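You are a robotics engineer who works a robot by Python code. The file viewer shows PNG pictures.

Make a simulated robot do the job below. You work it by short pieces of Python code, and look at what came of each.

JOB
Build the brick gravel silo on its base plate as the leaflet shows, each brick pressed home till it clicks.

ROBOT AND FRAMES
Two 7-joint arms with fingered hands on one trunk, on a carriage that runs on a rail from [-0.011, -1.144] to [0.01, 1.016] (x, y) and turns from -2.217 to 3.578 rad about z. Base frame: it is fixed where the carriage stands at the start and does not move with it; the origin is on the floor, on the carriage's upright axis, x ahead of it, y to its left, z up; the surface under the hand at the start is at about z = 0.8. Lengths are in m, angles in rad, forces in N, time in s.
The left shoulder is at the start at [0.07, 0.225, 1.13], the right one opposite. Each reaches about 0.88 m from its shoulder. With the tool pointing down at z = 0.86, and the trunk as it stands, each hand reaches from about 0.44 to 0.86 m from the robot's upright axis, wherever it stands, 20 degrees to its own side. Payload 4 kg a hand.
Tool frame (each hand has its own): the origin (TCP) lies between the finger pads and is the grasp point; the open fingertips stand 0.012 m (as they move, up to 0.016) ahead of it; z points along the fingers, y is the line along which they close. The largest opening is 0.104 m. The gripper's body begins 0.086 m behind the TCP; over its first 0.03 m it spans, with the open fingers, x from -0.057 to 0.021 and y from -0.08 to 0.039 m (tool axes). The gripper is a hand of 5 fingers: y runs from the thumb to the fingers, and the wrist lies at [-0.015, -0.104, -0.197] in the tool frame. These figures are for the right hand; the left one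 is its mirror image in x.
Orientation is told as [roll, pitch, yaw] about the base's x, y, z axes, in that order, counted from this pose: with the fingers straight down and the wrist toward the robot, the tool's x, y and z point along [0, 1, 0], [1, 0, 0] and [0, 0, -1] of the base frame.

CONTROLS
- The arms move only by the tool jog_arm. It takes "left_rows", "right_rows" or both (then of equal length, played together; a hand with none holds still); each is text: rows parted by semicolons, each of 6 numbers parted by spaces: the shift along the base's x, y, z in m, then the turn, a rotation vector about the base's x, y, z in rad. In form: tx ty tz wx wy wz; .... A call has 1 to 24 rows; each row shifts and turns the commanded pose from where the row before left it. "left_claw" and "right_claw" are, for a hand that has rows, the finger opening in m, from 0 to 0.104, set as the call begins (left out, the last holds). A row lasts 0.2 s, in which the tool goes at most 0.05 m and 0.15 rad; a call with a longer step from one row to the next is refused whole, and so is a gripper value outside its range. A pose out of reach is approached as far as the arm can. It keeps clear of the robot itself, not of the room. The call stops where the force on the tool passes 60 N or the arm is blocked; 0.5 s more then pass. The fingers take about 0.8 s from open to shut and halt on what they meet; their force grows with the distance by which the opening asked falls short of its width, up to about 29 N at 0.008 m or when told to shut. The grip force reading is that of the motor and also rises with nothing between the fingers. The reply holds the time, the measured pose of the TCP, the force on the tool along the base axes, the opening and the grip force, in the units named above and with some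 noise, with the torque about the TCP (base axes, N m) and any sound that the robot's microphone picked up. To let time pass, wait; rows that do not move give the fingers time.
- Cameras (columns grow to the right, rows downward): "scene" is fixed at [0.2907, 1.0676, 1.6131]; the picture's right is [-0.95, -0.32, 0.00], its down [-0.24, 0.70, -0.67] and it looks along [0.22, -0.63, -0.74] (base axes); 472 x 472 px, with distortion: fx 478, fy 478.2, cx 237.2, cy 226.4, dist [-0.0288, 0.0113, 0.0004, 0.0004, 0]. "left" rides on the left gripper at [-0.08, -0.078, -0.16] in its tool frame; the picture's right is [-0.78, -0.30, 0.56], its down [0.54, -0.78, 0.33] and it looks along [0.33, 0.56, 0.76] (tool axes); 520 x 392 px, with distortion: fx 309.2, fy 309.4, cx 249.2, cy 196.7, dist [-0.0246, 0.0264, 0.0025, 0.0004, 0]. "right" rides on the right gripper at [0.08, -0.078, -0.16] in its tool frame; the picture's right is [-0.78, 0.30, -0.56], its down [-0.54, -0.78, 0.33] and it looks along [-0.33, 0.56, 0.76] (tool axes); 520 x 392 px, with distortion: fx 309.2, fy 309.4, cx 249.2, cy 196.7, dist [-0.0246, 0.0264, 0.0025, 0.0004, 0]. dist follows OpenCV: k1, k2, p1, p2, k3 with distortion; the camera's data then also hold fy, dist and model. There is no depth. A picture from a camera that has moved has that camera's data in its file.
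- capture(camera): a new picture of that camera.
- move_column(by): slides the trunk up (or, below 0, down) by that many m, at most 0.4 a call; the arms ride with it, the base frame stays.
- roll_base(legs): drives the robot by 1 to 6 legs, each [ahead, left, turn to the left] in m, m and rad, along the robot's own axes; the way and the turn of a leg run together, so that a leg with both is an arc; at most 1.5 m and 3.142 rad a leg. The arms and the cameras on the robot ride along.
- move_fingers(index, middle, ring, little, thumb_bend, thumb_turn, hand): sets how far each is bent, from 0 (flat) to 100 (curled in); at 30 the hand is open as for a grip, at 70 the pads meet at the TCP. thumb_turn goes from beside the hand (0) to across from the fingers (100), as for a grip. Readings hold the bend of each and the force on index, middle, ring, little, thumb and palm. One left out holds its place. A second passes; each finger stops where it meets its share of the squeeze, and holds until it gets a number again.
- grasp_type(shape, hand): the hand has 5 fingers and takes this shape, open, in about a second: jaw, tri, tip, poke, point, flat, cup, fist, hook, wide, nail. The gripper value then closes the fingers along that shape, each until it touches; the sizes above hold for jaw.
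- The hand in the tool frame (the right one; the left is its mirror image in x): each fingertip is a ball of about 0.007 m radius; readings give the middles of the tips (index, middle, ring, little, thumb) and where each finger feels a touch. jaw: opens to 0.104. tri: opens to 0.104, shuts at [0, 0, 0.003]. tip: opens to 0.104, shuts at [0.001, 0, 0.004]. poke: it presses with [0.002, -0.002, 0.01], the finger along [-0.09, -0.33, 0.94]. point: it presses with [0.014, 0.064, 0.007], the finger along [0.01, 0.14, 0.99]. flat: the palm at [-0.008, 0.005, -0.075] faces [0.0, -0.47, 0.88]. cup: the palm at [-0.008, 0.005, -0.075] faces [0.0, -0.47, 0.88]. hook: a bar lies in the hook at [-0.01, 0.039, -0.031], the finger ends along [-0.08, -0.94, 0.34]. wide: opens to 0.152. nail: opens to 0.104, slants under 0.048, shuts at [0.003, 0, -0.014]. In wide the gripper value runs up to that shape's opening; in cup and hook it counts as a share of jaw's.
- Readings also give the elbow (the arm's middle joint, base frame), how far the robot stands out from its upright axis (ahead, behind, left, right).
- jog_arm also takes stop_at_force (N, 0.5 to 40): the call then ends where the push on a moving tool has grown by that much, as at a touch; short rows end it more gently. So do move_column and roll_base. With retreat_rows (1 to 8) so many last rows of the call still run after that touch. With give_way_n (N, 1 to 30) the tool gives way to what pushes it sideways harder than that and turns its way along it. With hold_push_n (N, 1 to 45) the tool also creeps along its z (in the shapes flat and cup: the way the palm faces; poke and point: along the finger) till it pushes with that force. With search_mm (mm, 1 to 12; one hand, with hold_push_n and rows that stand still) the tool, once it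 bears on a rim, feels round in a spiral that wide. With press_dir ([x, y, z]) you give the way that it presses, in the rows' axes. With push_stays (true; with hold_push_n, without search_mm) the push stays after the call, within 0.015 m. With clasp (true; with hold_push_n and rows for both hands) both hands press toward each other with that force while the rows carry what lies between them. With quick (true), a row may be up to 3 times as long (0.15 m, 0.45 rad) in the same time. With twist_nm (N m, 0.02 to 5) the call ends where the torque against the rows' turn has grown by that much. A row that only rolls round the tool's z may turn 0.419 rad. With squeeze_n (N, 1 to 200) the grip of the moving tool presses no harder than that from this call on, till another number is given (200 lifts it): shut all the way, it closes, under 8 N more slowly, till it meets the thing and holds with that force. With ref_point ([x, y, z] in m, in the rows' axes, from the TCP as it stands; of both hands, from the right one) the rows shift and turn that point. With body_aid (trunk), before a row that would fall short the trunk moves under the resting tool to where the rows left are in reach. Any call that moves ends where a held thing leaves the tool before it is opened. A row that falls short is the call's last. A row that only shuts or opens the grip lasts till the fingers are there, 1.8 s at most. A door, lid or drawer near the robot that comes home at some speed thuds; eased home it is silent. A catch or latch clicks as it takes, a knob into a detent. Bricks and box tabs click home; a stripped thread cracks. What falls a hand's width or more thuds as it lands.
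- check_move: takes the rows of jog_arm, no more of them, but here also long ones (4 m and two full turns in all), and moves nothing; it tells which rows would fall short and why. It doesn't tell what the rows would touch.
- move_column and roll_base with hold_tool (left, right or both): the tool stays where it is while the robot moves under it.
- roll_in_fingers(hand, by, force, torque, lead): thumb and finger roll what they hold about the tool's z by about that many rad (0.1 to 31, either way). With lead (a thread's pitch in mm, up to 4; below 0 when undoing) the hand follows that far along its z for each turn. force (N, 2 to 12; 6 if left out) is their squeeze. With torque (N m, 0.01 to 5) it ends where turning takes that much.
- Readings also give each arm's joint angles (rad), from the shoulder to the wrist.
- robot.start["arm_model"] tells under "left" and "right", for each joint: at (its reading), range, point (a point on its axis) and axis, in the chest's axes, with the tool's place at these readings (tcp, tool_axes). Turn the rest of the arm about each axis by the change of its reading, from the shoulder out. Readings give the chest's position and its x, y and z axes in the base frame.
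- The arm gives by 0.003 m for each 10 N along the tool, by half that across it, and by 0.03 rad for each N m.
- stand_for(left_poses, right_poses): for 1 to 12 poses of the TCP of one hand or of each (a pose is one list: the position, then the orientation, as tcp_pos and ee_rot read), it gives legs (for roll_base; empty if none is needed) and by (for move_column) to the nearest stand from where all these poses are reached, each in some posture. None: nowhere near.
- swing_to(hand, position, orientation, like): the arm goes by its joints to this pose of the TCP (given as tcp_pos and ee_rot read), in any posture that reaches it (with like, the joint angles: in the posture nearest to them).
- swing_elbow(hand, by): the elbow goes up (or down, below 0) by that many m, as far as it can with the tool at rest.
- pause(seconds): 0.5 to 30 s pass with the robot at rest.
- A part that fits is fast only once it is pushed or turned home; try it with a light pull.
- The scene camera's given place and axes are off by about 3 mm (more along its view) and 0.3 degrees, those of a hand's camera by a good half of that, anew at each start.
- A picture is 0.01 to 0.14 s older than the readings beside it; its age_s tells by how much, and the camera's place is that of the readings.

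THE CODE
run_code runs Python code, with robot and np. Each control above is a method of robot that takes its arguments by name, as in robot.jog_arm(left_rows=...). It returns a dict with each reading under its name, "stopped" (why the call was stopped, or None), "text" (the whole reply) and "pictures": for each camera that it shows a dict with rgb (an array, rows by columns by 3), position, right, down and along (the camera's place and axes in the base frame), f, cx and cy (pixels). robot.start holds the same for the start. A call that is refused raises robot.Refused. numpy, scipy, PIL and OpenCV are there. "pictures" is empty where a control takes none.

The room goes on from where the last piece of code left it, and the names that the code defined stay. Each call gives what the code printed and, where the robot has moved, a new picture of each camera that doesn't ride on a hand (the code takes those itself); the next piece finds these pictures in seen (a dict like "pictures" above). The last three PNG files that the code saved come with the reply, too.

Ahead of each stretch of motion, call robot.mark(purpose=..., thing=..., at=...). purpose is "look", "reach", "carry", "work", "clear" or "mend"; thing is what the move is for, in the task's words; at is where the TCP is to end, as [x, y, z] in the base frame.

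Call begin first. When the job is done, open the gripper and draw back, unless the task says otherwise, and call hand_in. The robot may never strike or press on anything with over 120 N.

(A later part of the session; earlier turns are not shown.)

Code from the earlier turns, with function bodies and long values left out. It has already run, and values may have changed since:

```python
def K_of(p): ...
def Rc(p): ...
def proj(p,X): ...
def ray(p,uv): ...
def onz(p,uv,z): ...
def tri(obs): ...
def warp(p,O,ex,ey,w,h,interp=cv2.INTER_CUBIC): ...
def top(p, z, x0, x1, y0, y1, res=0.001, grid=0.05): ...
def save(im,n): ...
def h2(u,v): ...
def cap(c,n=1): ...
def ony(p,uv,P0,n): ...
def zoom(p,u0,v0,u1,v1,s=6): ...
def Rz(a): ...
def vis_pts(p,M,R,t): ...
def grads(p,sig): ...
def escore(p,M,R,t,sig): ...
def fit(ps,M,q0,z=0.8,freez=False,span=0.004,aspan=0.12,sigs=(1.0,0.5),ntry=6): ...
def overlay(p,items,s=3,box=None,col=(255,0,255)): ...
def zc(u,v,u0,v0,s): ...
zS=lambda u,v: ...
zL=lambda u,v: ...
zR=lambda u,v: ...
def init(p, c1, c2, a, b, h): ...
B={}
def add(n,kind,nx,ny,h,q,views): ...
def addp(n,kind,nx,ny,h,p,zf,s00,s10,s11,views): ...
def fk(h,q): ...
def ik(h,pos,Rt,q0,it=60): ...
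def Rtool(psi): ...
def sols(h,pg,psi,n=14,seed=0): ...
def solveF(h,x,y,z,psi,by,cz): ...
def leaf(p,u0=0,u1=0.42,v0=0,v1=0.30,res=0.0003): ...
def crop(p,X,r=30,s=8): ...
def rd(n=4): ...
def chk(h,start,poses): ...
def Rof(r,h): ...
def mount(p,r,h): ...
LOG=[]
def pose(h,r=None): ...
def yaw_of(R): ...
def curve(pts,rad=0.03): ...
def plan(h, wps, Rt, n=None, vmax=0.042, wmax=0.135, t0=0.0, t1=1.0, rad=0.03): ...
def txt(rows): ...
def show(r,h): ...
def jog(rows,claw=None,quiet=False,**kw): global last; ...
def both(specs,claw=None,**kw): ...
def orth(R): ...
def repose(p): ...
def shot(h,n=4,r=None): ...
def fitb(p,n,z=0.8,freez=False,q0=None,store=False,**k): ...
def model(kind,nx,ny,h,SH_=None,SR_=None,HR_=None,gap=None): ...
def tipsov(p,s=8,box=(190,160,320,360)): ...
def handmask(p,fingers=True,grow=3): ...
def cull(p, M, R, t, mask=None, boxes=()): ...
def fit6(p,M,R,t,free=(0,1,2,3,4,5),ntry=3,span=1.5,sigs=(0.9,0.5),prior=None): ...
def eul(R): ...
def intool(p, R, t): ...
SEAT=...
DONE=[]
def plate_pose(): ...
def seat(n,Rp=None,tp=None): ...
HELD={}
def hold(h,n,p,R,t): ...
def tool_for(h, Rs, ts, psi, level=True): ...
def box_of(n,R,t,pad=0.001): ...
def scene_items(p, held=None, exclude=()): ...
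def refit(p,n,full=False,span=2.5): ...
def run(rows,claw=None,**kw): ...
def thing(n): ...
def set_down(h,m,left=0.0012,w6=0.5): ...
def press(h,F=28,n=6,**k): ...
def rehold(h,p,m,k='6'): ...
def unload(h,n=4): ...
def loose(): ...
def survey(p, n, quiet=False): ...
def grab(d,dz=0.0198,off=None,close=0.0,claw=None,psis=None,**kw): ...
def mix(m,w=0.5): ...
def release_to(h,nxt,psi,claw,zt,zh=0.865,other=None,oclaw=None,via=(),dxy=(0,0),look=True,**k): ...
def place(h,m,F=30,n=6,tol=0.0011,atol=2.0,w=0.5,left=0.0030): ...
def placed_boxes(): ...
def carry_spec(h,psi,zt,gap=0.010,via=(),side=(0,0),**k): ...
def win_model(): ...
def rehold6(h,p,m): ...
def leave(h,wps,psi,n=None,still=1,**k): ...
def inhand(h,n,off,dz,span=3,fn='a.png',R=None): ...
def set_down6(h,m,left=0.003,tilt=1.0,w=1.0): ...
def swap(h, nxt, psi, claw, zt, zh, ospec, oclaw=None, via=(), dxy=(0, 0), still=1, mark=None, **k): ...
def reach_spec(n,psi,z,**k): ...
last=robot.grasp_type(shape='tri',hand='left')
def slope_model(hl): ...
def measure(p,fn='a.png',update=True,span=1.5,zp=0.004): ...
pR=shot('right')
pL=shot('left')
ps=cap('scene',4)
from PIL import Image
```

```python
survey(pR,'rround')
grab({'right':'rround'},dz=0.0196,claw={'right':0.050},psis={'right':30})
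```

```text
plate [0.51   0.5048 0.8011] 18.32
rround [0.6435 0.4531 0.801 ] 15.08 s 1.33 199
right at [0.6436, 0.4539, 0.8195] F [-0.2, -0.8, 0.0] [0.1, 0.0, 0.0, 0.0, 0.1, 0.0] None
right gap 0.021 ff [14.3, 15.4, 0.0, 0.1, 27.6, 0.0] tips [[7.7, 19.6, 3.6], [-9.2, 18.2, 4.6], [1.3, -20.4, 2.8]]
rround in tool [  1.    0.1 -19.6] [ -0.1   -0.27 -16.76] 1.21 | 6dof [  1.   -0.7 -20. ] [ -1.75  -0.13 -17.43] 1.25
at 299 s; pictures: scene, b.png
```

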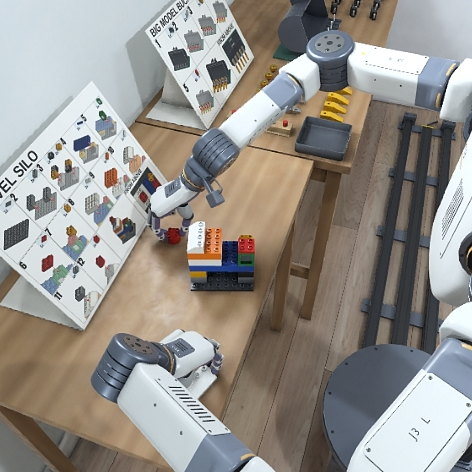

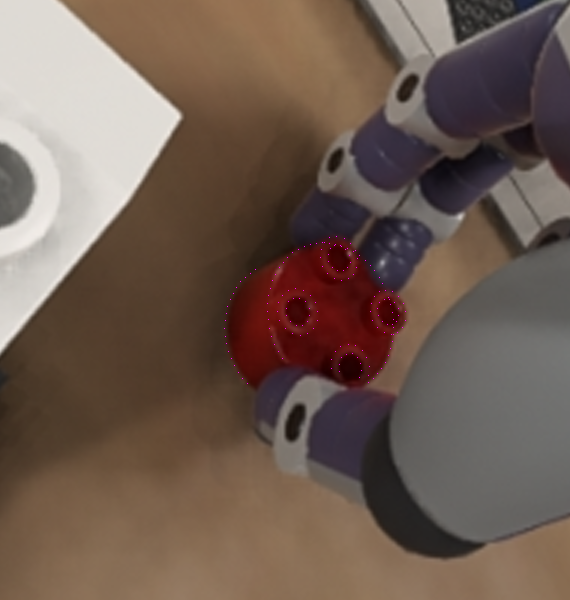

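```python
p0=pose('right')[0]
sp=carry_spec('left',-73,0.95,gap=0.012,side=(-0.006,0))
print(np.round(np.array(sp[0]),4))
both({'left':sp,'right':([[p0[0],p0[1],0.89],[0.62,0.31,0.975]],32)})
pA=shot('left');m=measure(pA,span=3)
```

```text
[[0.4696 0.7515 0.9069]
 [0.5233 0.5076 0.95  ]
 [0.5233 0.5076 0.93  ]]
[left] t=301.7 stop=None pos=[0.5221, 0.5071, 0.9305] rot=[  0.1   0.2 -71.5] F=[-0.4, 0.2, 0.0] M=[0.01, 0.0, 0.0] gap=0.0492 grip=29.4 ff=[15.3, 14.0, 0.1, 0.0, 29.3, 0.1]
   tips [[-8.2, 35.7, 4.4], [8.6, 35.3, 3.9], [-1.7, -36.6, 2.6]] q [1.517, 0.747, -1.492, 1.84, 1.649, -0.986, -0.182]
   >> left_touch: [[-0.0077, 0.0318, 0.0044], [0.009, 0.0307, 0.004], -, -, [-0.0011, -0.0327, 0.0028]] | right_touch: [[0.0066, 0.0153, 0.004], [-0.0065, 0.0152, 0.0042], -, -, [0.0013, -0.0152, 0.0031]] | left joints allow a turn about the tool's z of: [2.793, -2.967] | right joints allow a turn about the tool's z of: [2.967, -0.175]
[right] t=301.7 stop=None pos=[0.6202, 0.3113, 0.9753] rot=[ 0.1 -0.3 32. ] F=[0.0, 0.5, -0.5] M=[0.0, 0.0, -0.01] gap=0.0207 grip=28.6 ff=[14.2, 15.6, 0.0, 0.0, 27.5, 0.1]
   tips [[7.9, 18.2, 3.8], [-8.5, 17.6, 4.0], [0.2, -20.2, 2.8]] q [1.728, 0.759, -1.649, 1.689, -1.714, 0.984, -2.7]
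   >> left_touch: [[-0.0077, 0.0318, 0.0044], [0.009, 0.0307, 0.004], -, -, [-0.0011, -0.0327, 0.0028]] | right_touch: [[0.0066, 0.0153, 0.004], [-0.0065, 0.0152, 0.0042], -, -, [0.0013, -0.0152, 0.0031]] | left joints allow a turn about the tool's z of: [2.793, -2.967] | right joints allow a turn about the tool's z of: [2.967, -0.175]
plate [0.5092 0.5057 0.8018] [ 0.07  0.2  18.15] s 1.43 2120
 held3 off seat (a,b,z mm) [-7.6 -0.9 11.8] tilt/yaw [ 0.  -0.3  0.3] s 1.51 | in tool [ -1.7  -3.9 -14.7] [-0.0, -0.1, -0.0]
 held6 off seat (a,b,z mm) [-6.6 -1.9  9.8] tilt/yaw [-0.2 -0.3  0.3] s 1.64 | in tool [ -0.6  -2.9 -16.8] [0.1, -0.4, -0.1]
at 302 s; pictures: scene, a.png
```

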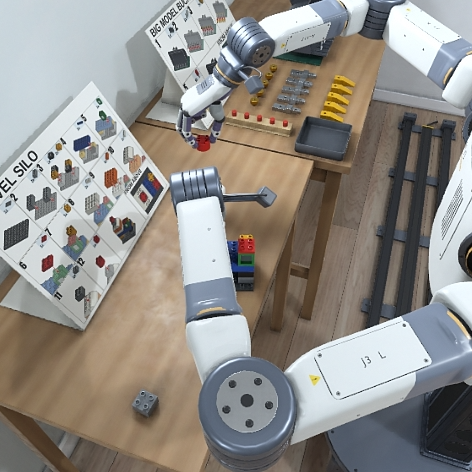

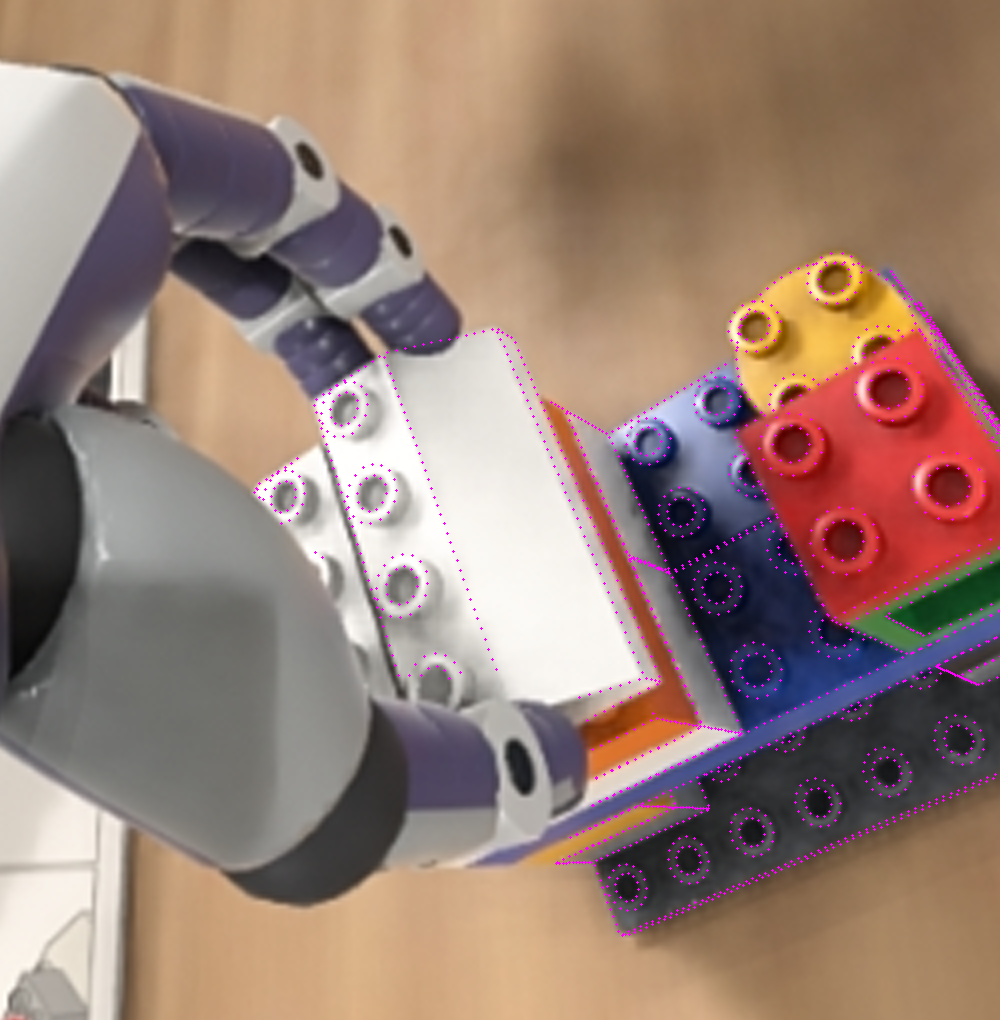

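```python
ok,m=place('left',m,F=32,n=6,w=0.6,atol=1.4)
```

```text
[left] t=302.8 stop=None pos=[0.5279, 0.5115, 0.9234] rot=[  0.1   0.1 -71.9] F=[1.0, 0.1, 1.8] M=[0.01, 0.03, 0.0] gap=0.0492 grip=28.9 ff=[15.2, 14.3, 0.0, 0.1, 29.4, 0.0]
   tips [[-8.2, 35.7, 4.4], [8.6, 35.3, 3.9], [-1.7, -36.6, 2.6]] q [1.51, 0.749, -1.508, 1.813, 1.667, -0.972, -0.229]
   >> left_touch: [[-0.0082, 0.0317, 0.0042], [0.0094, 0.0311, 0.005], -, -, [-0.0011, -0.0333, 0.0029]] | right_touch: [[0.007, 0.0152, 0.0042], [-0.0079, 0.0151, 0.0044], -, -, [0.0008, -0.0159, 0.0029]] | left joints allow a turn about the tool's z of: [2.793, -2.967]
plate [0.5095 0.5064 0.8013] [-0.03  0.06 17.93] s 1.47 1835
 held3 off seat (a,b,z mm) [-0.8  0.8  5.2] tilt/yaw [ 0.  -0.2  0.2] s 1.34 | in tool [ -1.6  -3.8 -14.7] [-0.0, -0.1, -0.0]
 held6 off seat (a,b,z mm) [-0.  -0.1  3.5] tilt/yaw [-0.2 -0.2 -0.1] s 1.44 | in tool [ -0.7  -3.  -16.5] [-0.0, -0.4, -0.3]
[left] t=304.3 stop=None pos=[0.5278, 0.5103, 0.917] rot=[  0.7  -0.4 -71.7] F=[-0.9, 1.9, 28.6] M=[0.16, 0.12, 0.05] gap=0.05 grip=28.5 ff=[14.2, 14.3, 0.0, 0.0, 31.0, 0.2]
   tips [[-8.2, 33.2, 4.6], [9.2, 34.0, 2.9], [-0.8, -38.8, 2.9]] q [1.491, 0.747, -1.508, 1.813, 1.644, -0.953, -0.229]
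   >> left_mean force: [-0.42, 1.97, 19.29] | left_touch: [[-0.0082, 0.0291, 0.003], [0.0087, 0.0298, 0.0026], -, -, [0.0001, -0.0341, 0.003]] | right_mean force: [-0.04, -0.16, -0.07] | right_touch: [[0.0071, 0.0151, 0.0047], [-0.0069, 0.0144, 0.0043], -, -, [0.0012, -0.015, 0.0033]] | left joints allow a turn about the tool's z of: [2.793, -2.967] | heard: click
CLICK
plate [0.5093 0.5067 0.8014] [-0.09  0.06 17.89] s 1.47 2017
 held3 off seat (a,b,z mm) [ 0.4 -0.7 -1.3] tilt/yaw [-0.4 -0.8 -0.1] s 1.57 | in tool [ -1.8  -2.4 -14.7] [-0.0, -0.1, -0.5]
 held6 off seat (a,b,z mm) [ 0.4 -1.1 -1.8] tilt/yaw [-0.9  0.5 -0.4] s 1.6 | in tool [ -1.4  -2.4 -15.2] [-1.3, -0.6, -0.8]
at 304 s; pictures: scene, a.png
```

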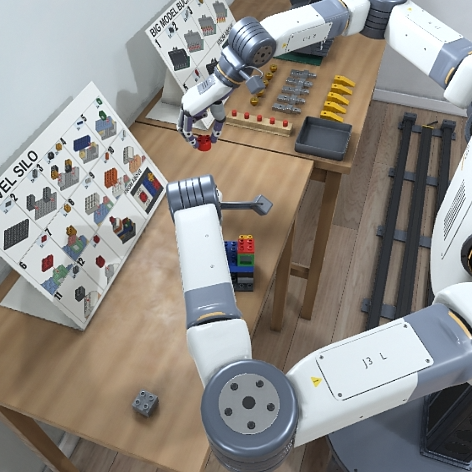

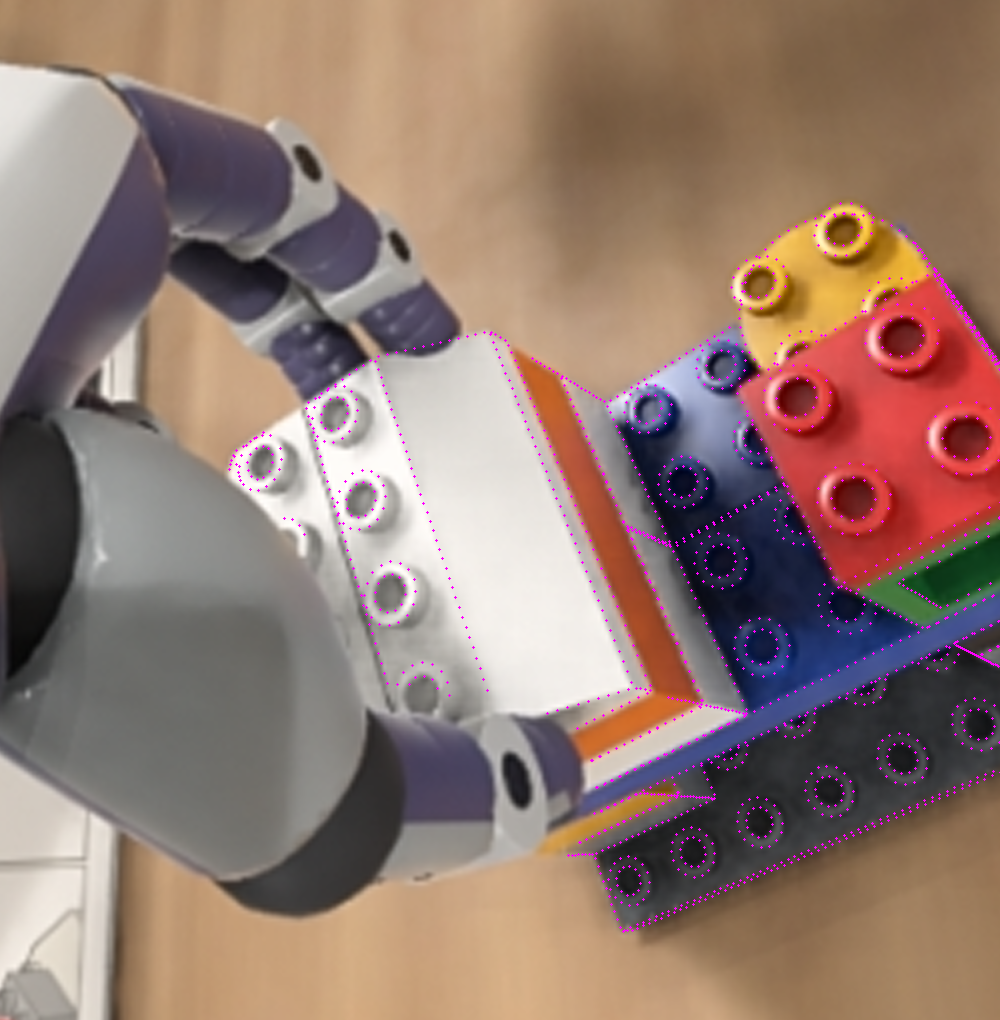

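```python
print(B['grey22']['q'])
p=release_to('left','grey22',-97,0.078,0.955,zh=0.87)
```

```text
[ 0.53993005  0.81111817 -0.12511962]
unloaded to [-0.4, -1.1, 2.1]
left [0.5382, 0.812, 0.8679] [  0.1   0.2 -96.8] [0.7, 0.0, 0.3] None []
grey22 z0.8005
grey22 [0.5393 0.8119 0.8004] -7.32 s 1.26 268
at 309 s; pictures: scene, c.png
```

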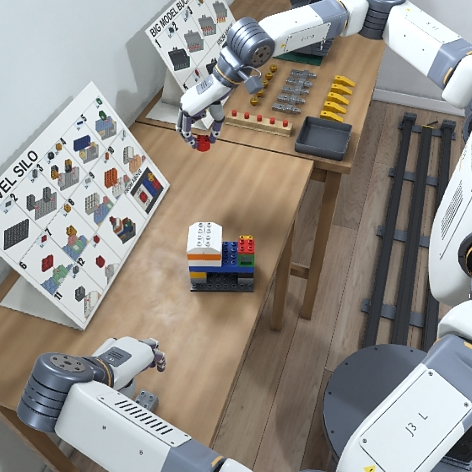

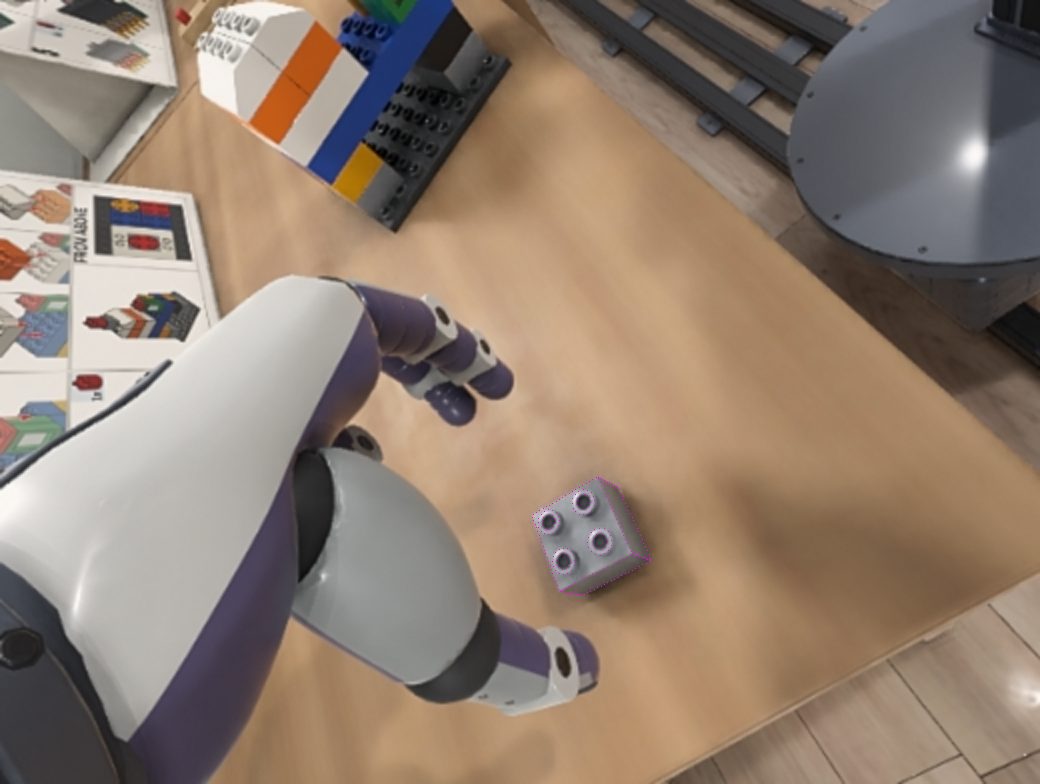

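```python
grab({'left':'grey22'},dz=0.0197,claw={'left':0.050})
```

```text
left at [0.5402, 0.8141, 0.8197] F [-0.2, -0.1, 0.1] [0.0, 0.1, 0.0, 0.1, 0.0, 0.0] None
left gap 0.0221 ff [14.7, 13.3, 0.1, 0.1, 28.0, 0.0] tips [[-9.3, 17.6, 4.3], [8.9, 18.8, 3.1], [0.1, -21.2, 3.3]]
grey22 in tool [ -0.2  -0.2 -19.7] [-0.23  0.11 88.23] 1.24 | 6dof [ -0.5   0.1 -19.4] [ 0.1  -0.97 88.45] 1.26
at 312 s; pictures: scene, b.png
```

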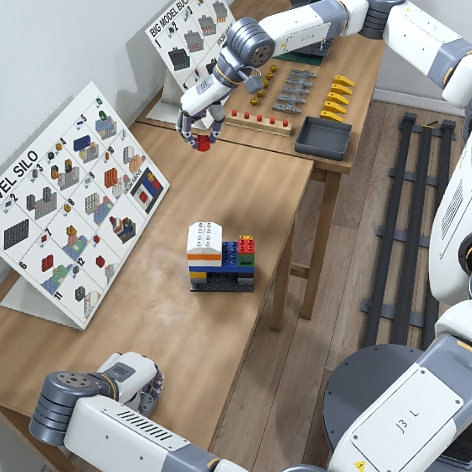

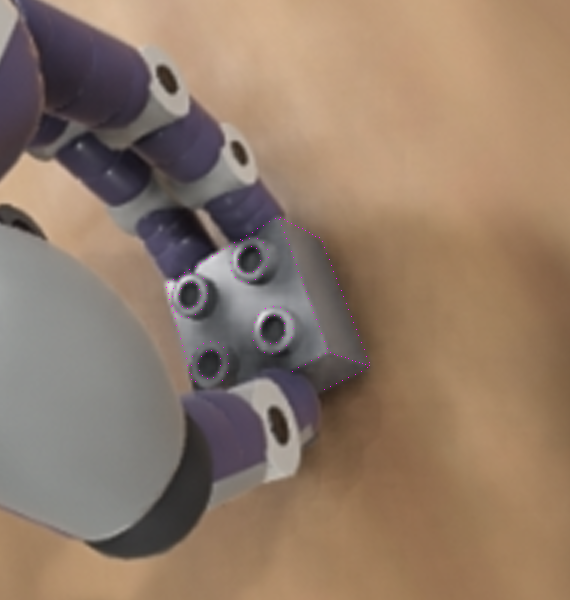

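```python
sp=carry_spec('left',-72,0.975,gap=0.012,via=[[0.54,0.68,0.968]])
print(np.round(np.array(sp[0]),4))
both({'left':sp})
pA=shot('left');m=measure(pA,span=3)
```

```text
[[0.5403 0.8141 0.9101]
 [0.54   0.68   0.968 ]
 [0.54   0.5165 0.975 ]
 [0.54   0.5165 0.9545]]
[left] t=315.3 stop=None pos=[0.5399, 0.5141, 0.9556] rot=[ -0.3  -0.3 -70.2] F=[0.2, 0.0, -0.2] M=[0.01, -0.01, 0.03] gap=0.0213 grip=29.3 ff=[15.1, 12.9, 0.0, 0.1, 28.1, 0.0]
   tips [[-10.6, 18.1, 4.4], [9.8, 18.6, 4.2], [0.1, -21.2, 3.3]] q [1.545, 0.74, -1.463, 1.775, 1.709, -1.025, -0.22]
   >> left_touch: [[-0.0092, 0.0143, 0.0038], [0.0092, 0.0146, 0.0037], -, -, [-0.0001, -0.0166, 0.0031]] | right_touch: [[0.0069, 0.0153, 0.0022], [-0.0063, 0.0136, 0.004], -, -, [0.0018, -0.0157, 0.0033]] | left joints allow a turn about the tool's z of: [2.618, -3.142]
plate [0.5091 0.5071 0.8011] [ 0.06  0.   17.92] s 1.45 2403
 held3 off seat (a,b,z mm) [-0.8 -2.4 13.4] tilt/yaw [-0.6  0.4 -0.5] s 1.29 | in tool [ -0.4  -0.2 -19.7] [-0.2, 0.1, 87.7]
 held6 off seat (a,b,z mm) [-0.7 -2.1 13.3] tilt/yaw [ 0.2  0.2 -0.3] s 1.31 | in tool [ -0.6  -0.1 -19.8] [0.6, -0.1, 87.9]
at 315 s; pictures: scene, a.png
```

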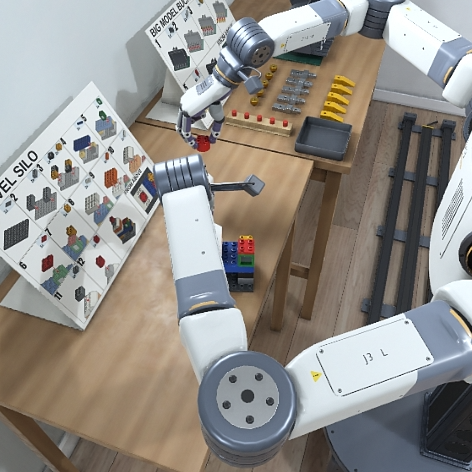

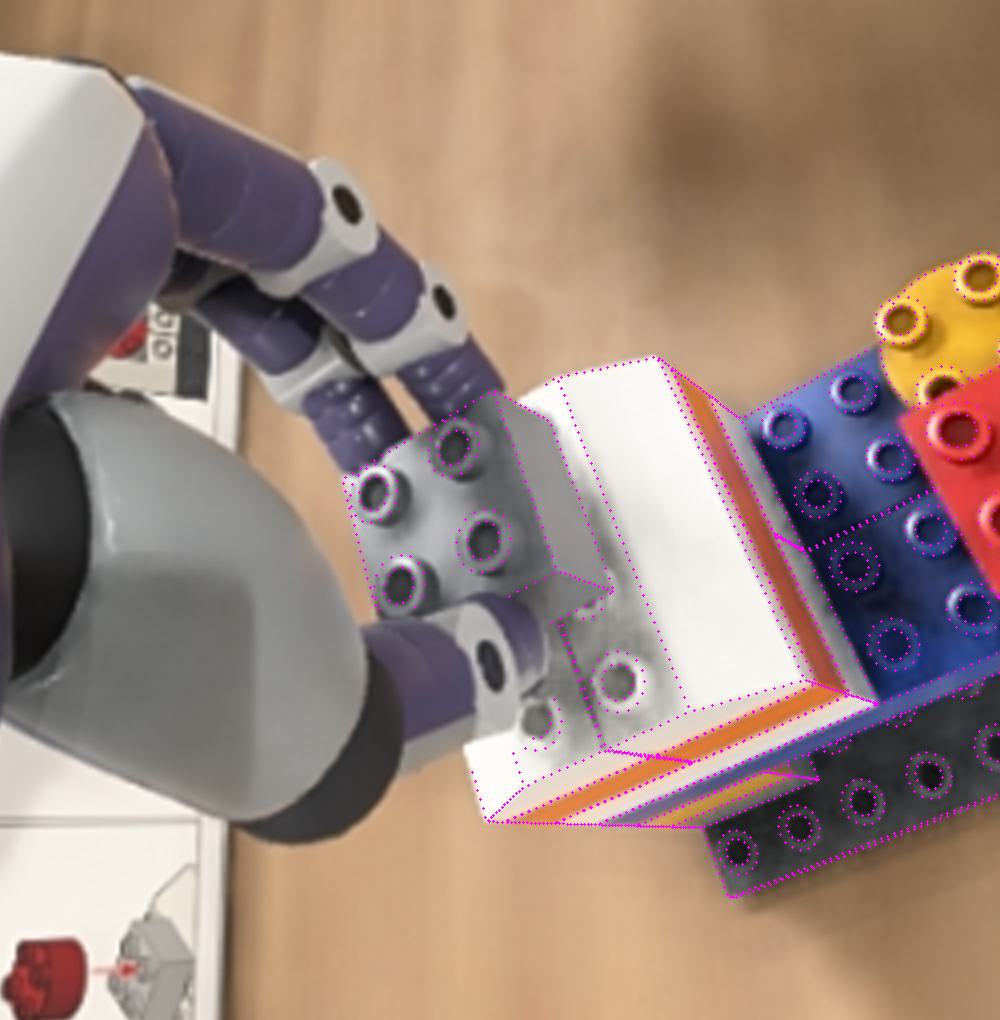

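```python
ok,m=place('left',m,F=24,n=5,w=0.4,atol=2.0)
```

```text
[left] t=316.4 stop=None pos=[0.5396, 0.517, 0.9442] rot=[ -0.3  -0.5 -69.7] F=[0.0, 0.6, 1.5] M=[0.01, 0.0, 0.0] gap=0.0212 grip=29.0 ff=[15.6, 12.8, 0.0, 0.0, 28.4, 0.0]
   tips [[-10.6, 18.1, 4.4], [9.8, 18.6, 4.2], [-1.2, -20.9, 3.6]] q [1.525, 0.75, -1.47, 1.784, 1.688, -1.007, -0.216]
   >> left_touch: [[-0.0101, 0.0134, 0.0041], [0.0092, 0.0145, 0.0042], -, -, [-0.0009, -0.0167, 0.0035]] | right_touch: [[0.0069, 0.0154, 0.0031], [-0.0062, 0.013, 0.0039], -, -, [0.0018, -0.0158, 0.0025]] | left joints allow a turn about the tool's z of: [2.793, -3.142]
plate [0.5089 0.507  0.8005] [-0.08  0.14 17.9 ] s 1.48 2312
 held3 off seat (a,b,z mm) [-0.8  0.3  2.7] tilt/yaw [-0.6  0.3  1.5] s 1.36 | in tool [ -0.6  -0.7 -19.7] [-0.2, 0.1, 89.1]
 held6 off seat (a,b,z mm) [-0.6  0.5  2.9] tilt/yaw [-0.2 -0.4  1.8] s 1.38 | in tool [ -0.8  -0.5 -19.5] [0.2, -0.6, 89.4]
[left] t=317.8 stop=None pos=[0.5396, 0.5161, 0.9436] rot=[  0.3  -0.9 -69.7] F=[-1.4, 2.8, 22.7] M=[0.08, 0.03, -0.04] gap=0.022 grip=28.6 ff=[15.9, 13.8, 0.0, 0.0, 32.1, 0.0]
   tips [[-8.9, 17.8, 3.7], [9.1, 17.7, 3.1], [-0.7, -21.9, 2.7]] q [1.515, 0.75, -1.468, 1.785, 1.676, -0.993, -0.216]
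   >> left_mean force: [-0.14, 2.17, 16.45] | left_touch: [[-0.0073, 0.0148, 0.0041], [0.0096, 0.0139, 0.0031], -, -, [-0.0002, -0.018, 0.0035]] | right_mean force: [-0.07, 0.16, 0.21] | right_touch: [[0.0068, 0.0143, 0.0032], [-0.0065, 0.0142, 0.0036], -, -, [0.0012, -0.0165, 0.0031]] | left joints allow a turn about the tool's z of: [2.793, -3.491]
no click
plate [0.5098 0.5075 0.8015] [ 0.02 -0.03 17.88] s 1.48 2326
 held3 off seat (a,b,z mm) [ 0.1 -1.   0.9] tilt/yaw [-1.2 -0.3  1.2] s 1.36 | in tool [ -0.1   1.  -19.7] [-0.2, 0.1, 88.7]
 held6 off seat (a,b,z mm) [-0.3 -0.1  2.2] tilt/yaw [-0.3 -1.   1.6] s 1.39 | in tool [ -1.    0.6 -18.4] [0.6, -0.7, 89.2]
at 318 s; pictures: scene, a.png
```

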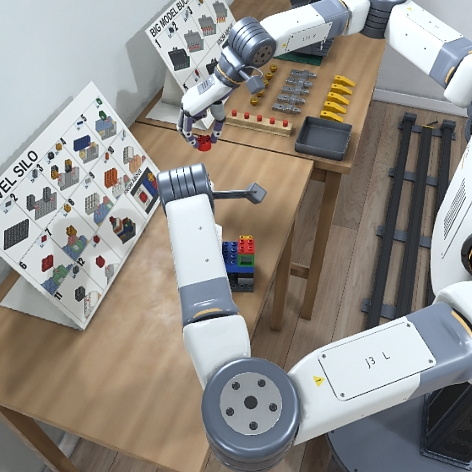

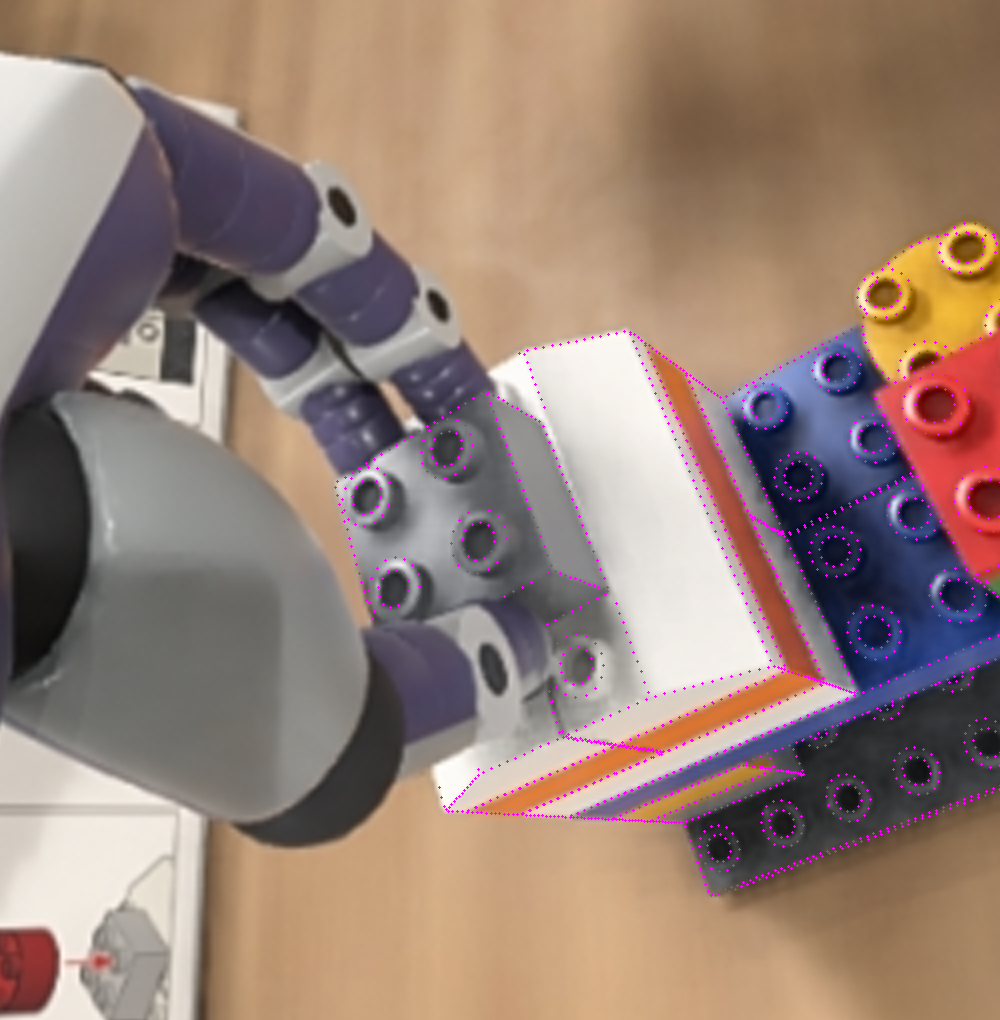

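```python
rows=np.zeros((4,6)); rows[0,5]=-0.013; rows[1,5]=-0.011
r=jog({'left':rows},hold_push_n=30); print('CLICK' if 'click' in r['text'] else 'no click')
p=shot('left'); m=measure(p,span=1)
```

```text
[left] t=318.8 stop=None pos=[0.5392, 0.515, 0.9427] rot=[  0.5  -1.  -71. ] F=[-0.8, 2.2, 28.2] M=[0.07, 0.11, 0.02] gap=0.0229 grip=28.7 ff=[16.9, 14.0, 0.0, 0.0, 32.9, 0.1]
   tips [[-8.3, 16.9, 4.0], [9.0, 18.0, 1.4], [0.8, -23.3, 2.8]] q [1.506, 0.747, -1.463, 1.775, 1.688, -0.998, -0.253]
   >> left_mean force: [-1.34, 2.21, 28.1] | left_touch: [[-0.0076, 0.0131, 0.0023], [0.0092, 0.0124, 0.0021], -, -, [0.0, -0.0185, 0.0028]] | right_mean force: [0.44, -0.24, -0.55] | right_touch: [[0.007, 0.0137, 0.0034], [-0.007, 0.0141, 0.0046], -, -, [0.0011, -0.0158, 0.0027]] | left joints allow a turn about the tool's z of: [2.793, -3.142]
no click
plate [0.5092 0.5067 0.8017] [-0.02  0.05 17.98] s 1.5 2305
 held3 off seat (a,b,z mm) [ 0.8 -1.8 -0.1] tilt/yaw [-1.2 -0.5  0.3] s 1.37 | in tool [  0.1   1.6 -19.7] [-0.2, 0.1, 89.2]
 held6 off seat (a,b,z mm) [-0.1 -0.6  1.9] tilt/yaw [-0.8 -0.9  0.5] s 1.43 | in tool [ -1.1   0.7 -17.7] [0.2, -0.3, 89.5]
at 319 s; pictures: scene, a.png
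```

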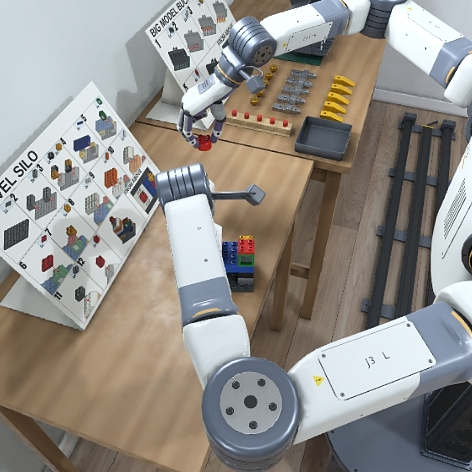

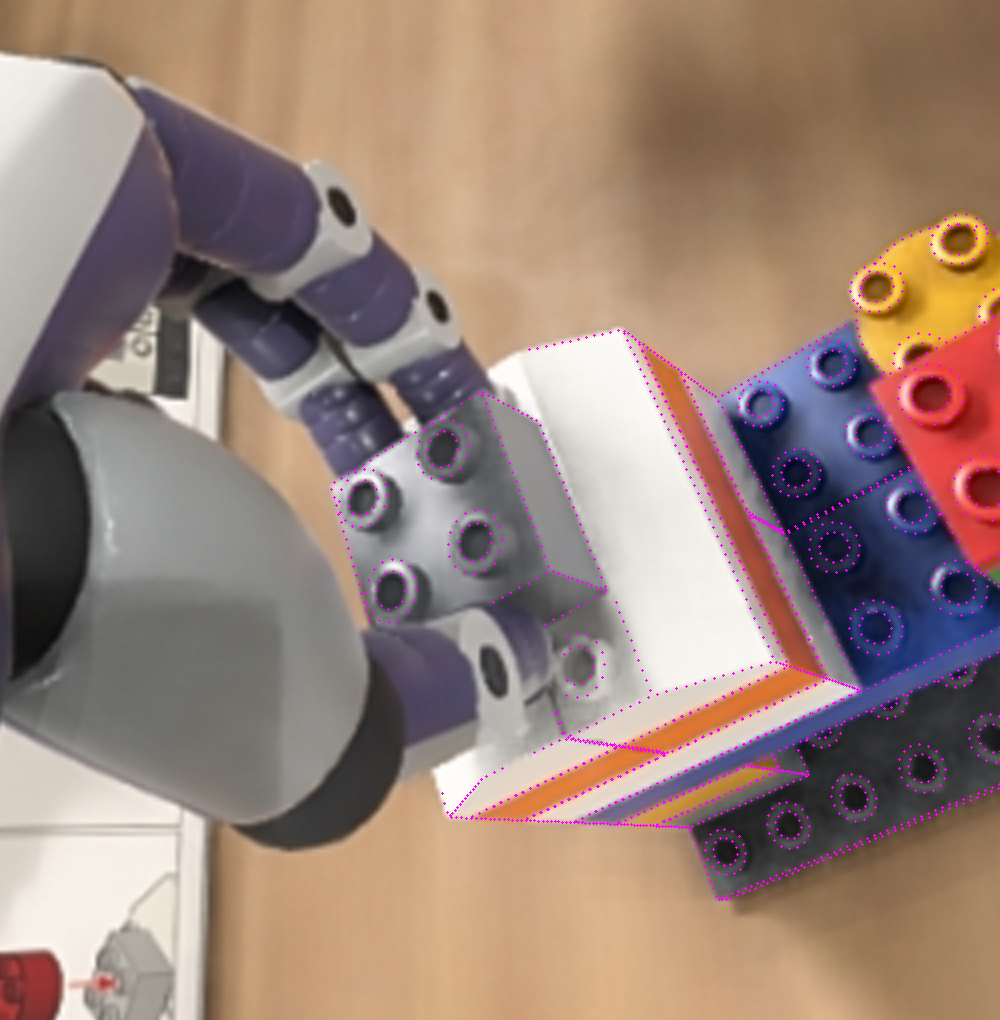

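```python
pR=shot('right',8); pL=shot('left',8)
c=proj(pL,seat('grey22')[1]); print(c)
save(overlay(pL,[],10,(int(c[0])-50,int(c[1])-55,int(c[0])+50,int(c[1])+45)),'l.png')
save(overlay(pR,[],2),'r.png'); print(proj(pR,seat('grey22')[1]))
for r in LOG:
    if 'click' in r['text']:
        print(round(r['clock'],1),r['left_wrist_force'],r['right_wrist_force'],[l for l in r['text'].split('\n') if 'heard' in l])
print(last['text'])
```

```text
[270.63742621 261.64364499]
[-63.40965065  43.25221172]
37.3 [-1.1, -0.3, -0.4] [-2.2, -4.2, 30.1] ['heard: click']
58.3 [-3.7, 3.9, 30.6] [0.2, 0.7, -0.2] ['heard: click']
71.5 [-2.0, 3.4, 20.9] [0.1, 0.3, 0.2] ['heard: click']
85.6 [-3.8, 5.5, 23.2] [0.0, 0.3, 0.5] ['heard: click']
93.2 [-0.1, 0.8, -0.3] [-1.8, -1.5, 21.8] ['heard: click']
104.4 [0.9, 0.4, -0.3] [-2.4, -3.5, 21.6] ['heard: click']
118.2 [-0.3, 0.5, 0.3] [1.1, -0.3, 29.9] ['heard: click']
138.6 [-4.3, 1.3, 30.9] [0.2, 0.6, -0.2] ['heard: click']
170.3 [-0.1, -0.1, 0.6] [-0.1, -1.0, 10.8] ['heard: click']
188.3 [-2.0, 1.0, 13.5] [0.6, -0.8, 0.4] ['heard: click']
217.1 [-2.3, 1.6, 17.3] [0.7, 0.3, -0.9] ['heard: click']
231.7 [0.1, 0.4, 0.3] [-0.7, -2.1, 21.0] ['heard: click']
239.7 [-0.1, 3.1, 29.0] [0.2, 0.0, 0.6] ['heard: click']
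252.5 [-0.2, 0.2, -0.4] [-1.8, -3.2, 27.3] ['heard: click']
266.4 [0.3, -0.8, 0.2] [0.6, -2.9, 29.0] ['heard: click']
274.4 [-0.4, 2.0, 27.5] [-0.3, 0.3, 1.0] ['heard: click']
288.2 [0.2, -0.8, 0.3] [1.2, -0.2, 29.7] ['heard: click']
304.3 [-0.9, 1.9, 28.6] [-0.4, 0.1, 0.3] ['heard: click']
clock: 318.8
left_tcp_pos: [0.5392, 0.515, 0.9427]
left_ee_rot: [0.009, -0.018, -1.239]
left_wrist_force: [-0.8, 2.2, 28.2]
left_mean force: [-1.34, 2.21, 28.1]
left_moment: [0.07, 0.11, 0.02]
left_finger_gap: 0.0229
left_grasp_force: 28.7
left_shape: tri
left_bend: [62.0, 63.0, 100.0, 100.0, 58.0, 100.0]
left_finger forces: [16.9, 14.0, 0.0, 0.0, 32.9, 0.1]
left_fingertips: [[-0.0083, 0.0169, 0.004], [0.009, 0.018, 0.0014], [0.0253, -0.0047, -0.0649], [0.0372, -0.0051, -0.07], [0.0008, -0.0233, 0.0028]]
left_touch: [[-0.0076, 0.0131, 0.0023], [0.0092, 0.0124, 0.0021], -, -, [0.0, -0.0185, 0.0028]]
left_joint angles: [1.506, 0.747, -1.463, 1.775, 1.688, -0.998, -0.253]
left_elbow: [0.3391, 0.8842, 1.1141]
right_tcp_pos: [0.6179, 0.3116, 0.9771]
right_ee_rot: [0.0, -0.007, 0.558]
right_wrist_force: [-0.3, 0.7, 0.4]
right_mean force: [0.44, -0.24, -0.55]
right_moment: [0.01, 0.01, 0.0]
right_finger_gap: 0.0209
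right_grasp_force: 29.2
right_shape: tri
right_bend: [62.0, 62.0, 100.0, 100.0, 60.0, 100.0]
right_finger forces: [14.6, 16.2, 0.0, 0.1, 28.3, 0.0]
right_fingertips: [[0.0093, 0.018, 0.0022], [-0.0085, 0.0176, 0.004], [-0.0249, -0.0035, -0.0647], [-0.0372, -0.0059, -0.0711], [0.0009, -0.0199, 0.0034]]
right_touch: [[0.007, 0.0137, 0.0034], [-0.007, 0.0141, 0.0046], -, -, [0.0011, -0.0158, 0.0027]]
right_joint angles: [1.724, 0.757, -1.653, 1.689, -1.721, 0.981, -2.698]
right_elbow: [0.3327, -0.0023, 1.1653]
left joints allow a turn about the tool's z of: [2.793, -3.142]
trunk travel left (down, up): [-0.621, 0.319]
robot x, y, heading: [0.0031, 0.4466, -0.004]
stands out: [0.67, 0.228, 0.792, 1.809]
chest position: [0.0006, 0.4442, 1.128]
chest axes: [[1.0, -0.0038, 0.0034], [0.0038, 1.0, 0.0], [-0.0034, 0.0, 1.0]]
at 319 s; pictures: l.png, r.png
```

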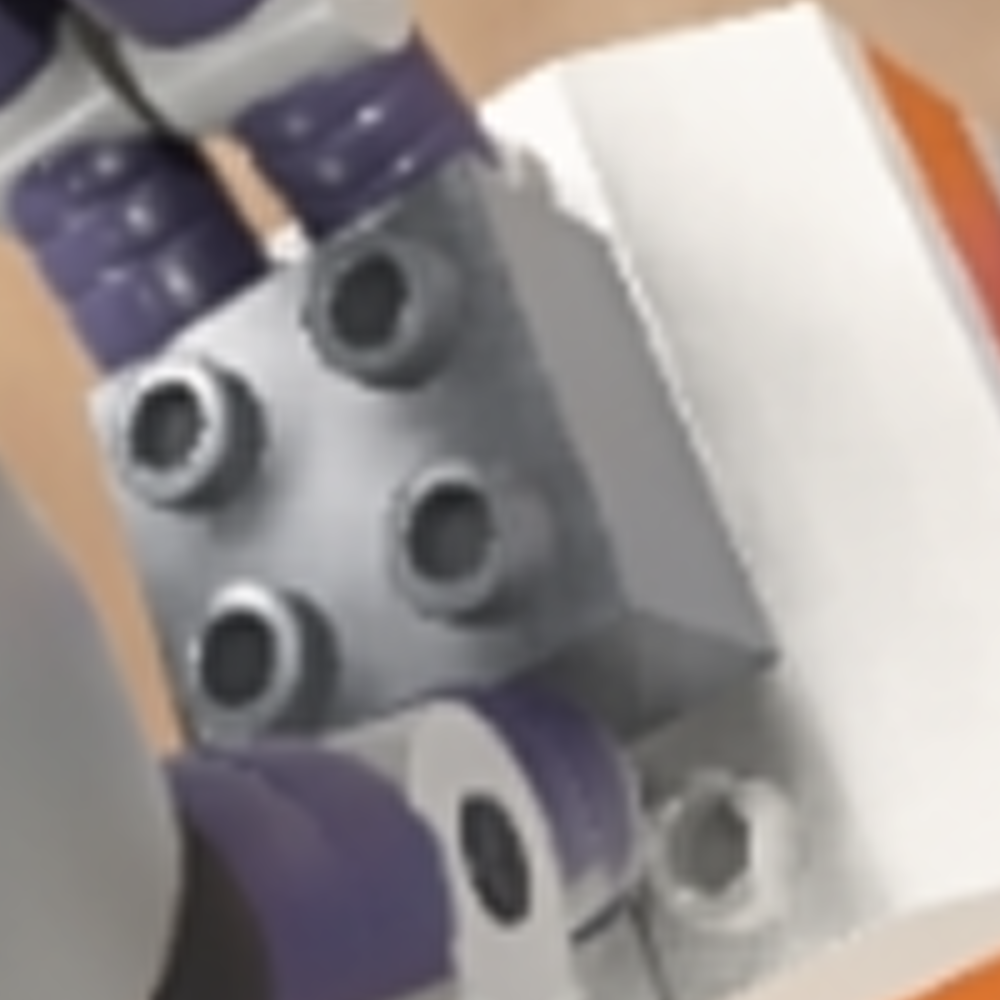

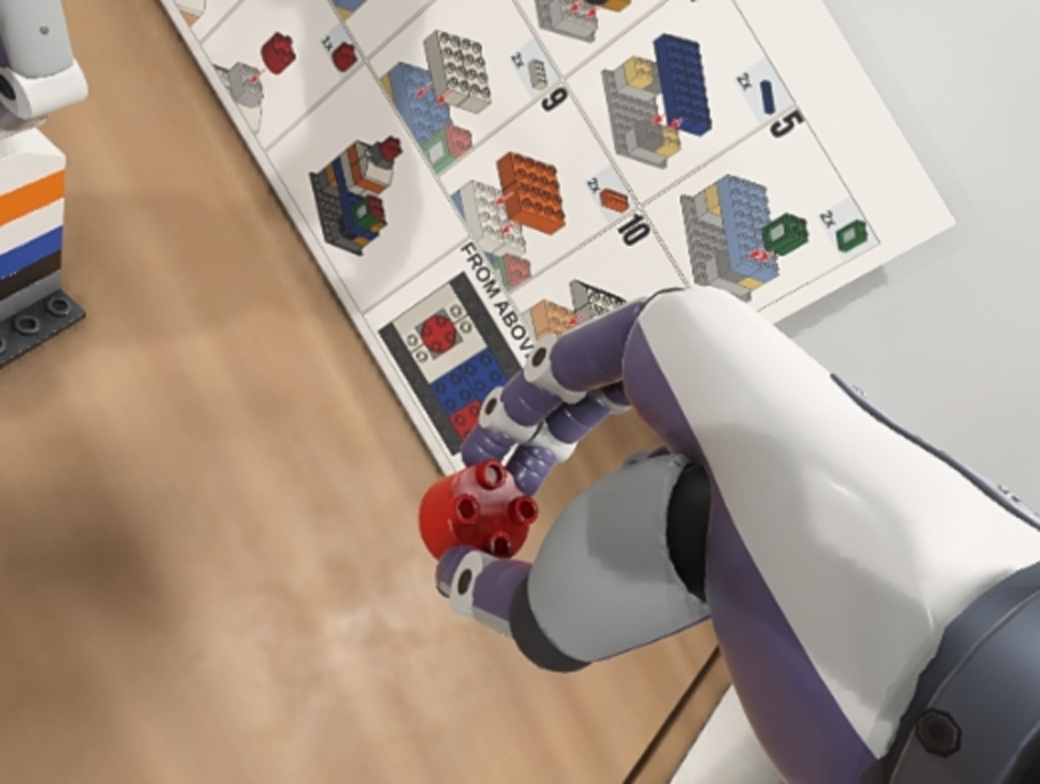

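```python
for r in LOG:
    if 44<r['clock']<105 or r['clock']>300:
        h='left' if abs(r['left_wrist_force'][2])>abs(r['right_wrist_force'][2]) else 'right'
        if abs(r[h+'_wrist_force'][2])>1.2:
            print(round(r['clock'],1),h,r[h+'_tcp_pos'],np.round(np.degrees(r[h+'_ee_rot']),1),r[h+'_wrist_force'],r[h+'_moment'],'click' in r['text'])
```

```text
52.4 right [0.4975, 0.1375, 0.8179] [  0.1  -0.3 -30. ] [-0.3, 0.8, 1.3] [-0.01, -0.04, -0.02] False
53.6 left [0.5603, 0.5185, 0.8298] [  0.1   0.  -76. ] [-0.7, 0.1, 4.1] [0.09, 0.04, 0.0] False
54.9 left [0.561, 0.5165, 0.8274] [  0.5  -0.5 -75.9] [-3.1, 1.1, 25.8] [0.08, 0.08, 0.08] False
56.0 left [0.559, 0.5178, 0.8276] [ -0.2  -0.4 -74.3] [1.4, -1.7, 4.5] [0.02, -0.01, -0.03] False
56.8 left [0.559, 0.518, 0.8272] [  0.   -0.5 -74.5] [-0.1, 1.3, 10.3] [-0.02, -0.01, -0.08] False
58.3 left [0.5595, 0.517, 0.822] [  0.4  -0.8 -74.5] [-3.7, 3.9, 30.6] [0.09, -0.01, -0.07] True
59.6 left [0.5592, 0.5186, 0.8234] [ -0.2  -0.4 -74.5] [0.1, -0.1, 1.6] [-0.13, -0.08, -0.01] False
71.5 left [0.5573, 0.5374, 0.842] [-0.5 -0.5 12.2] [-2.0, 3.4, 20.9] [-0.1, 0.11, 0.09] True
72.5 left [0.5577, 0.536, 0.8446] [-0.1  0.1 12.1] [-0.8, 0.8, 1.6] [-0.04, 0.0, 0.05] False
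83.0 left [0.4652, 0.5091, 0.8487] [-0.2  0.1 17. ] [-0.3, 0.1, 1.4] [-0.01, 0.02, -0.03] False
83.7 left [0.4654, 0.5088, 0.8496] [-0.2  0.  17.6] [-0.4, 0.3, 3.7] [-0.07, -0.02, 0.02] False
84.3 left [0.4665, 0.506, 0.8486] [-0.1 -0.1 18.7] [-0.5, 0.4, 1.7] [0.01, -0.04, 0.0] False
85.6 left [0.4663, 0.5054, 0.8437] [-0.5 -0.4 18.8] [-3.8, 5.5, 23.2] [-0.01, 0.09, 0.09] True
93.2 right [0.4742, 0.478, 0.8417] [ 0.1 -0.6 15.2] [-1.8, -1.5, 21.8] [-0.03, 0.12, -0.02] True
104.4 right [0.5655, 0.5016, 0.8412] [ 0.3 -0.9 13.3] [-2.4, -3.5, 21.6] [-0.04, 0.11, -0.02] True
302.8 left [0.5279, 0.5115, 0.9234] [  0.1   0.1 -71.9] [1.0, 0.1, 1.8] [0.01, 0.03, 0.0] False
304.3 left [0.5278, 0.5103, 0.917] [  0.7  -0.4 -71.7] [-0.9, 1.9, 28.6] [0.16, 0.12, 0.05] True
305.5 left [0.5292, 0.5102, 0.9198] [  0.1  -0.2 -71.9] [-0.4, -1.1, 2.1] [-0.14, -0.06, 0.0] False
316.4 left [0.5396, 0.517, 0.9442] [ -0.3  -0.5 -69.7] [0.0, 0.6, 1.5] [0.01, 0.0, 0.0] False
317.8 left [0.5396, 0.5161, 0.9436] [  0.3  -0.9 -69.7] [-1.4, 2.8, 22.7] [0.08, 0.03, -0.04] False
318.8 left [0.5392, 0.515, 0.9427] [  0.5  -1.  -71. ] [-0.8, 2.2, 28.2] [0.07, 0.11, 0.02] False
at 319 s; pictures: none, as the robot has not moved
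```

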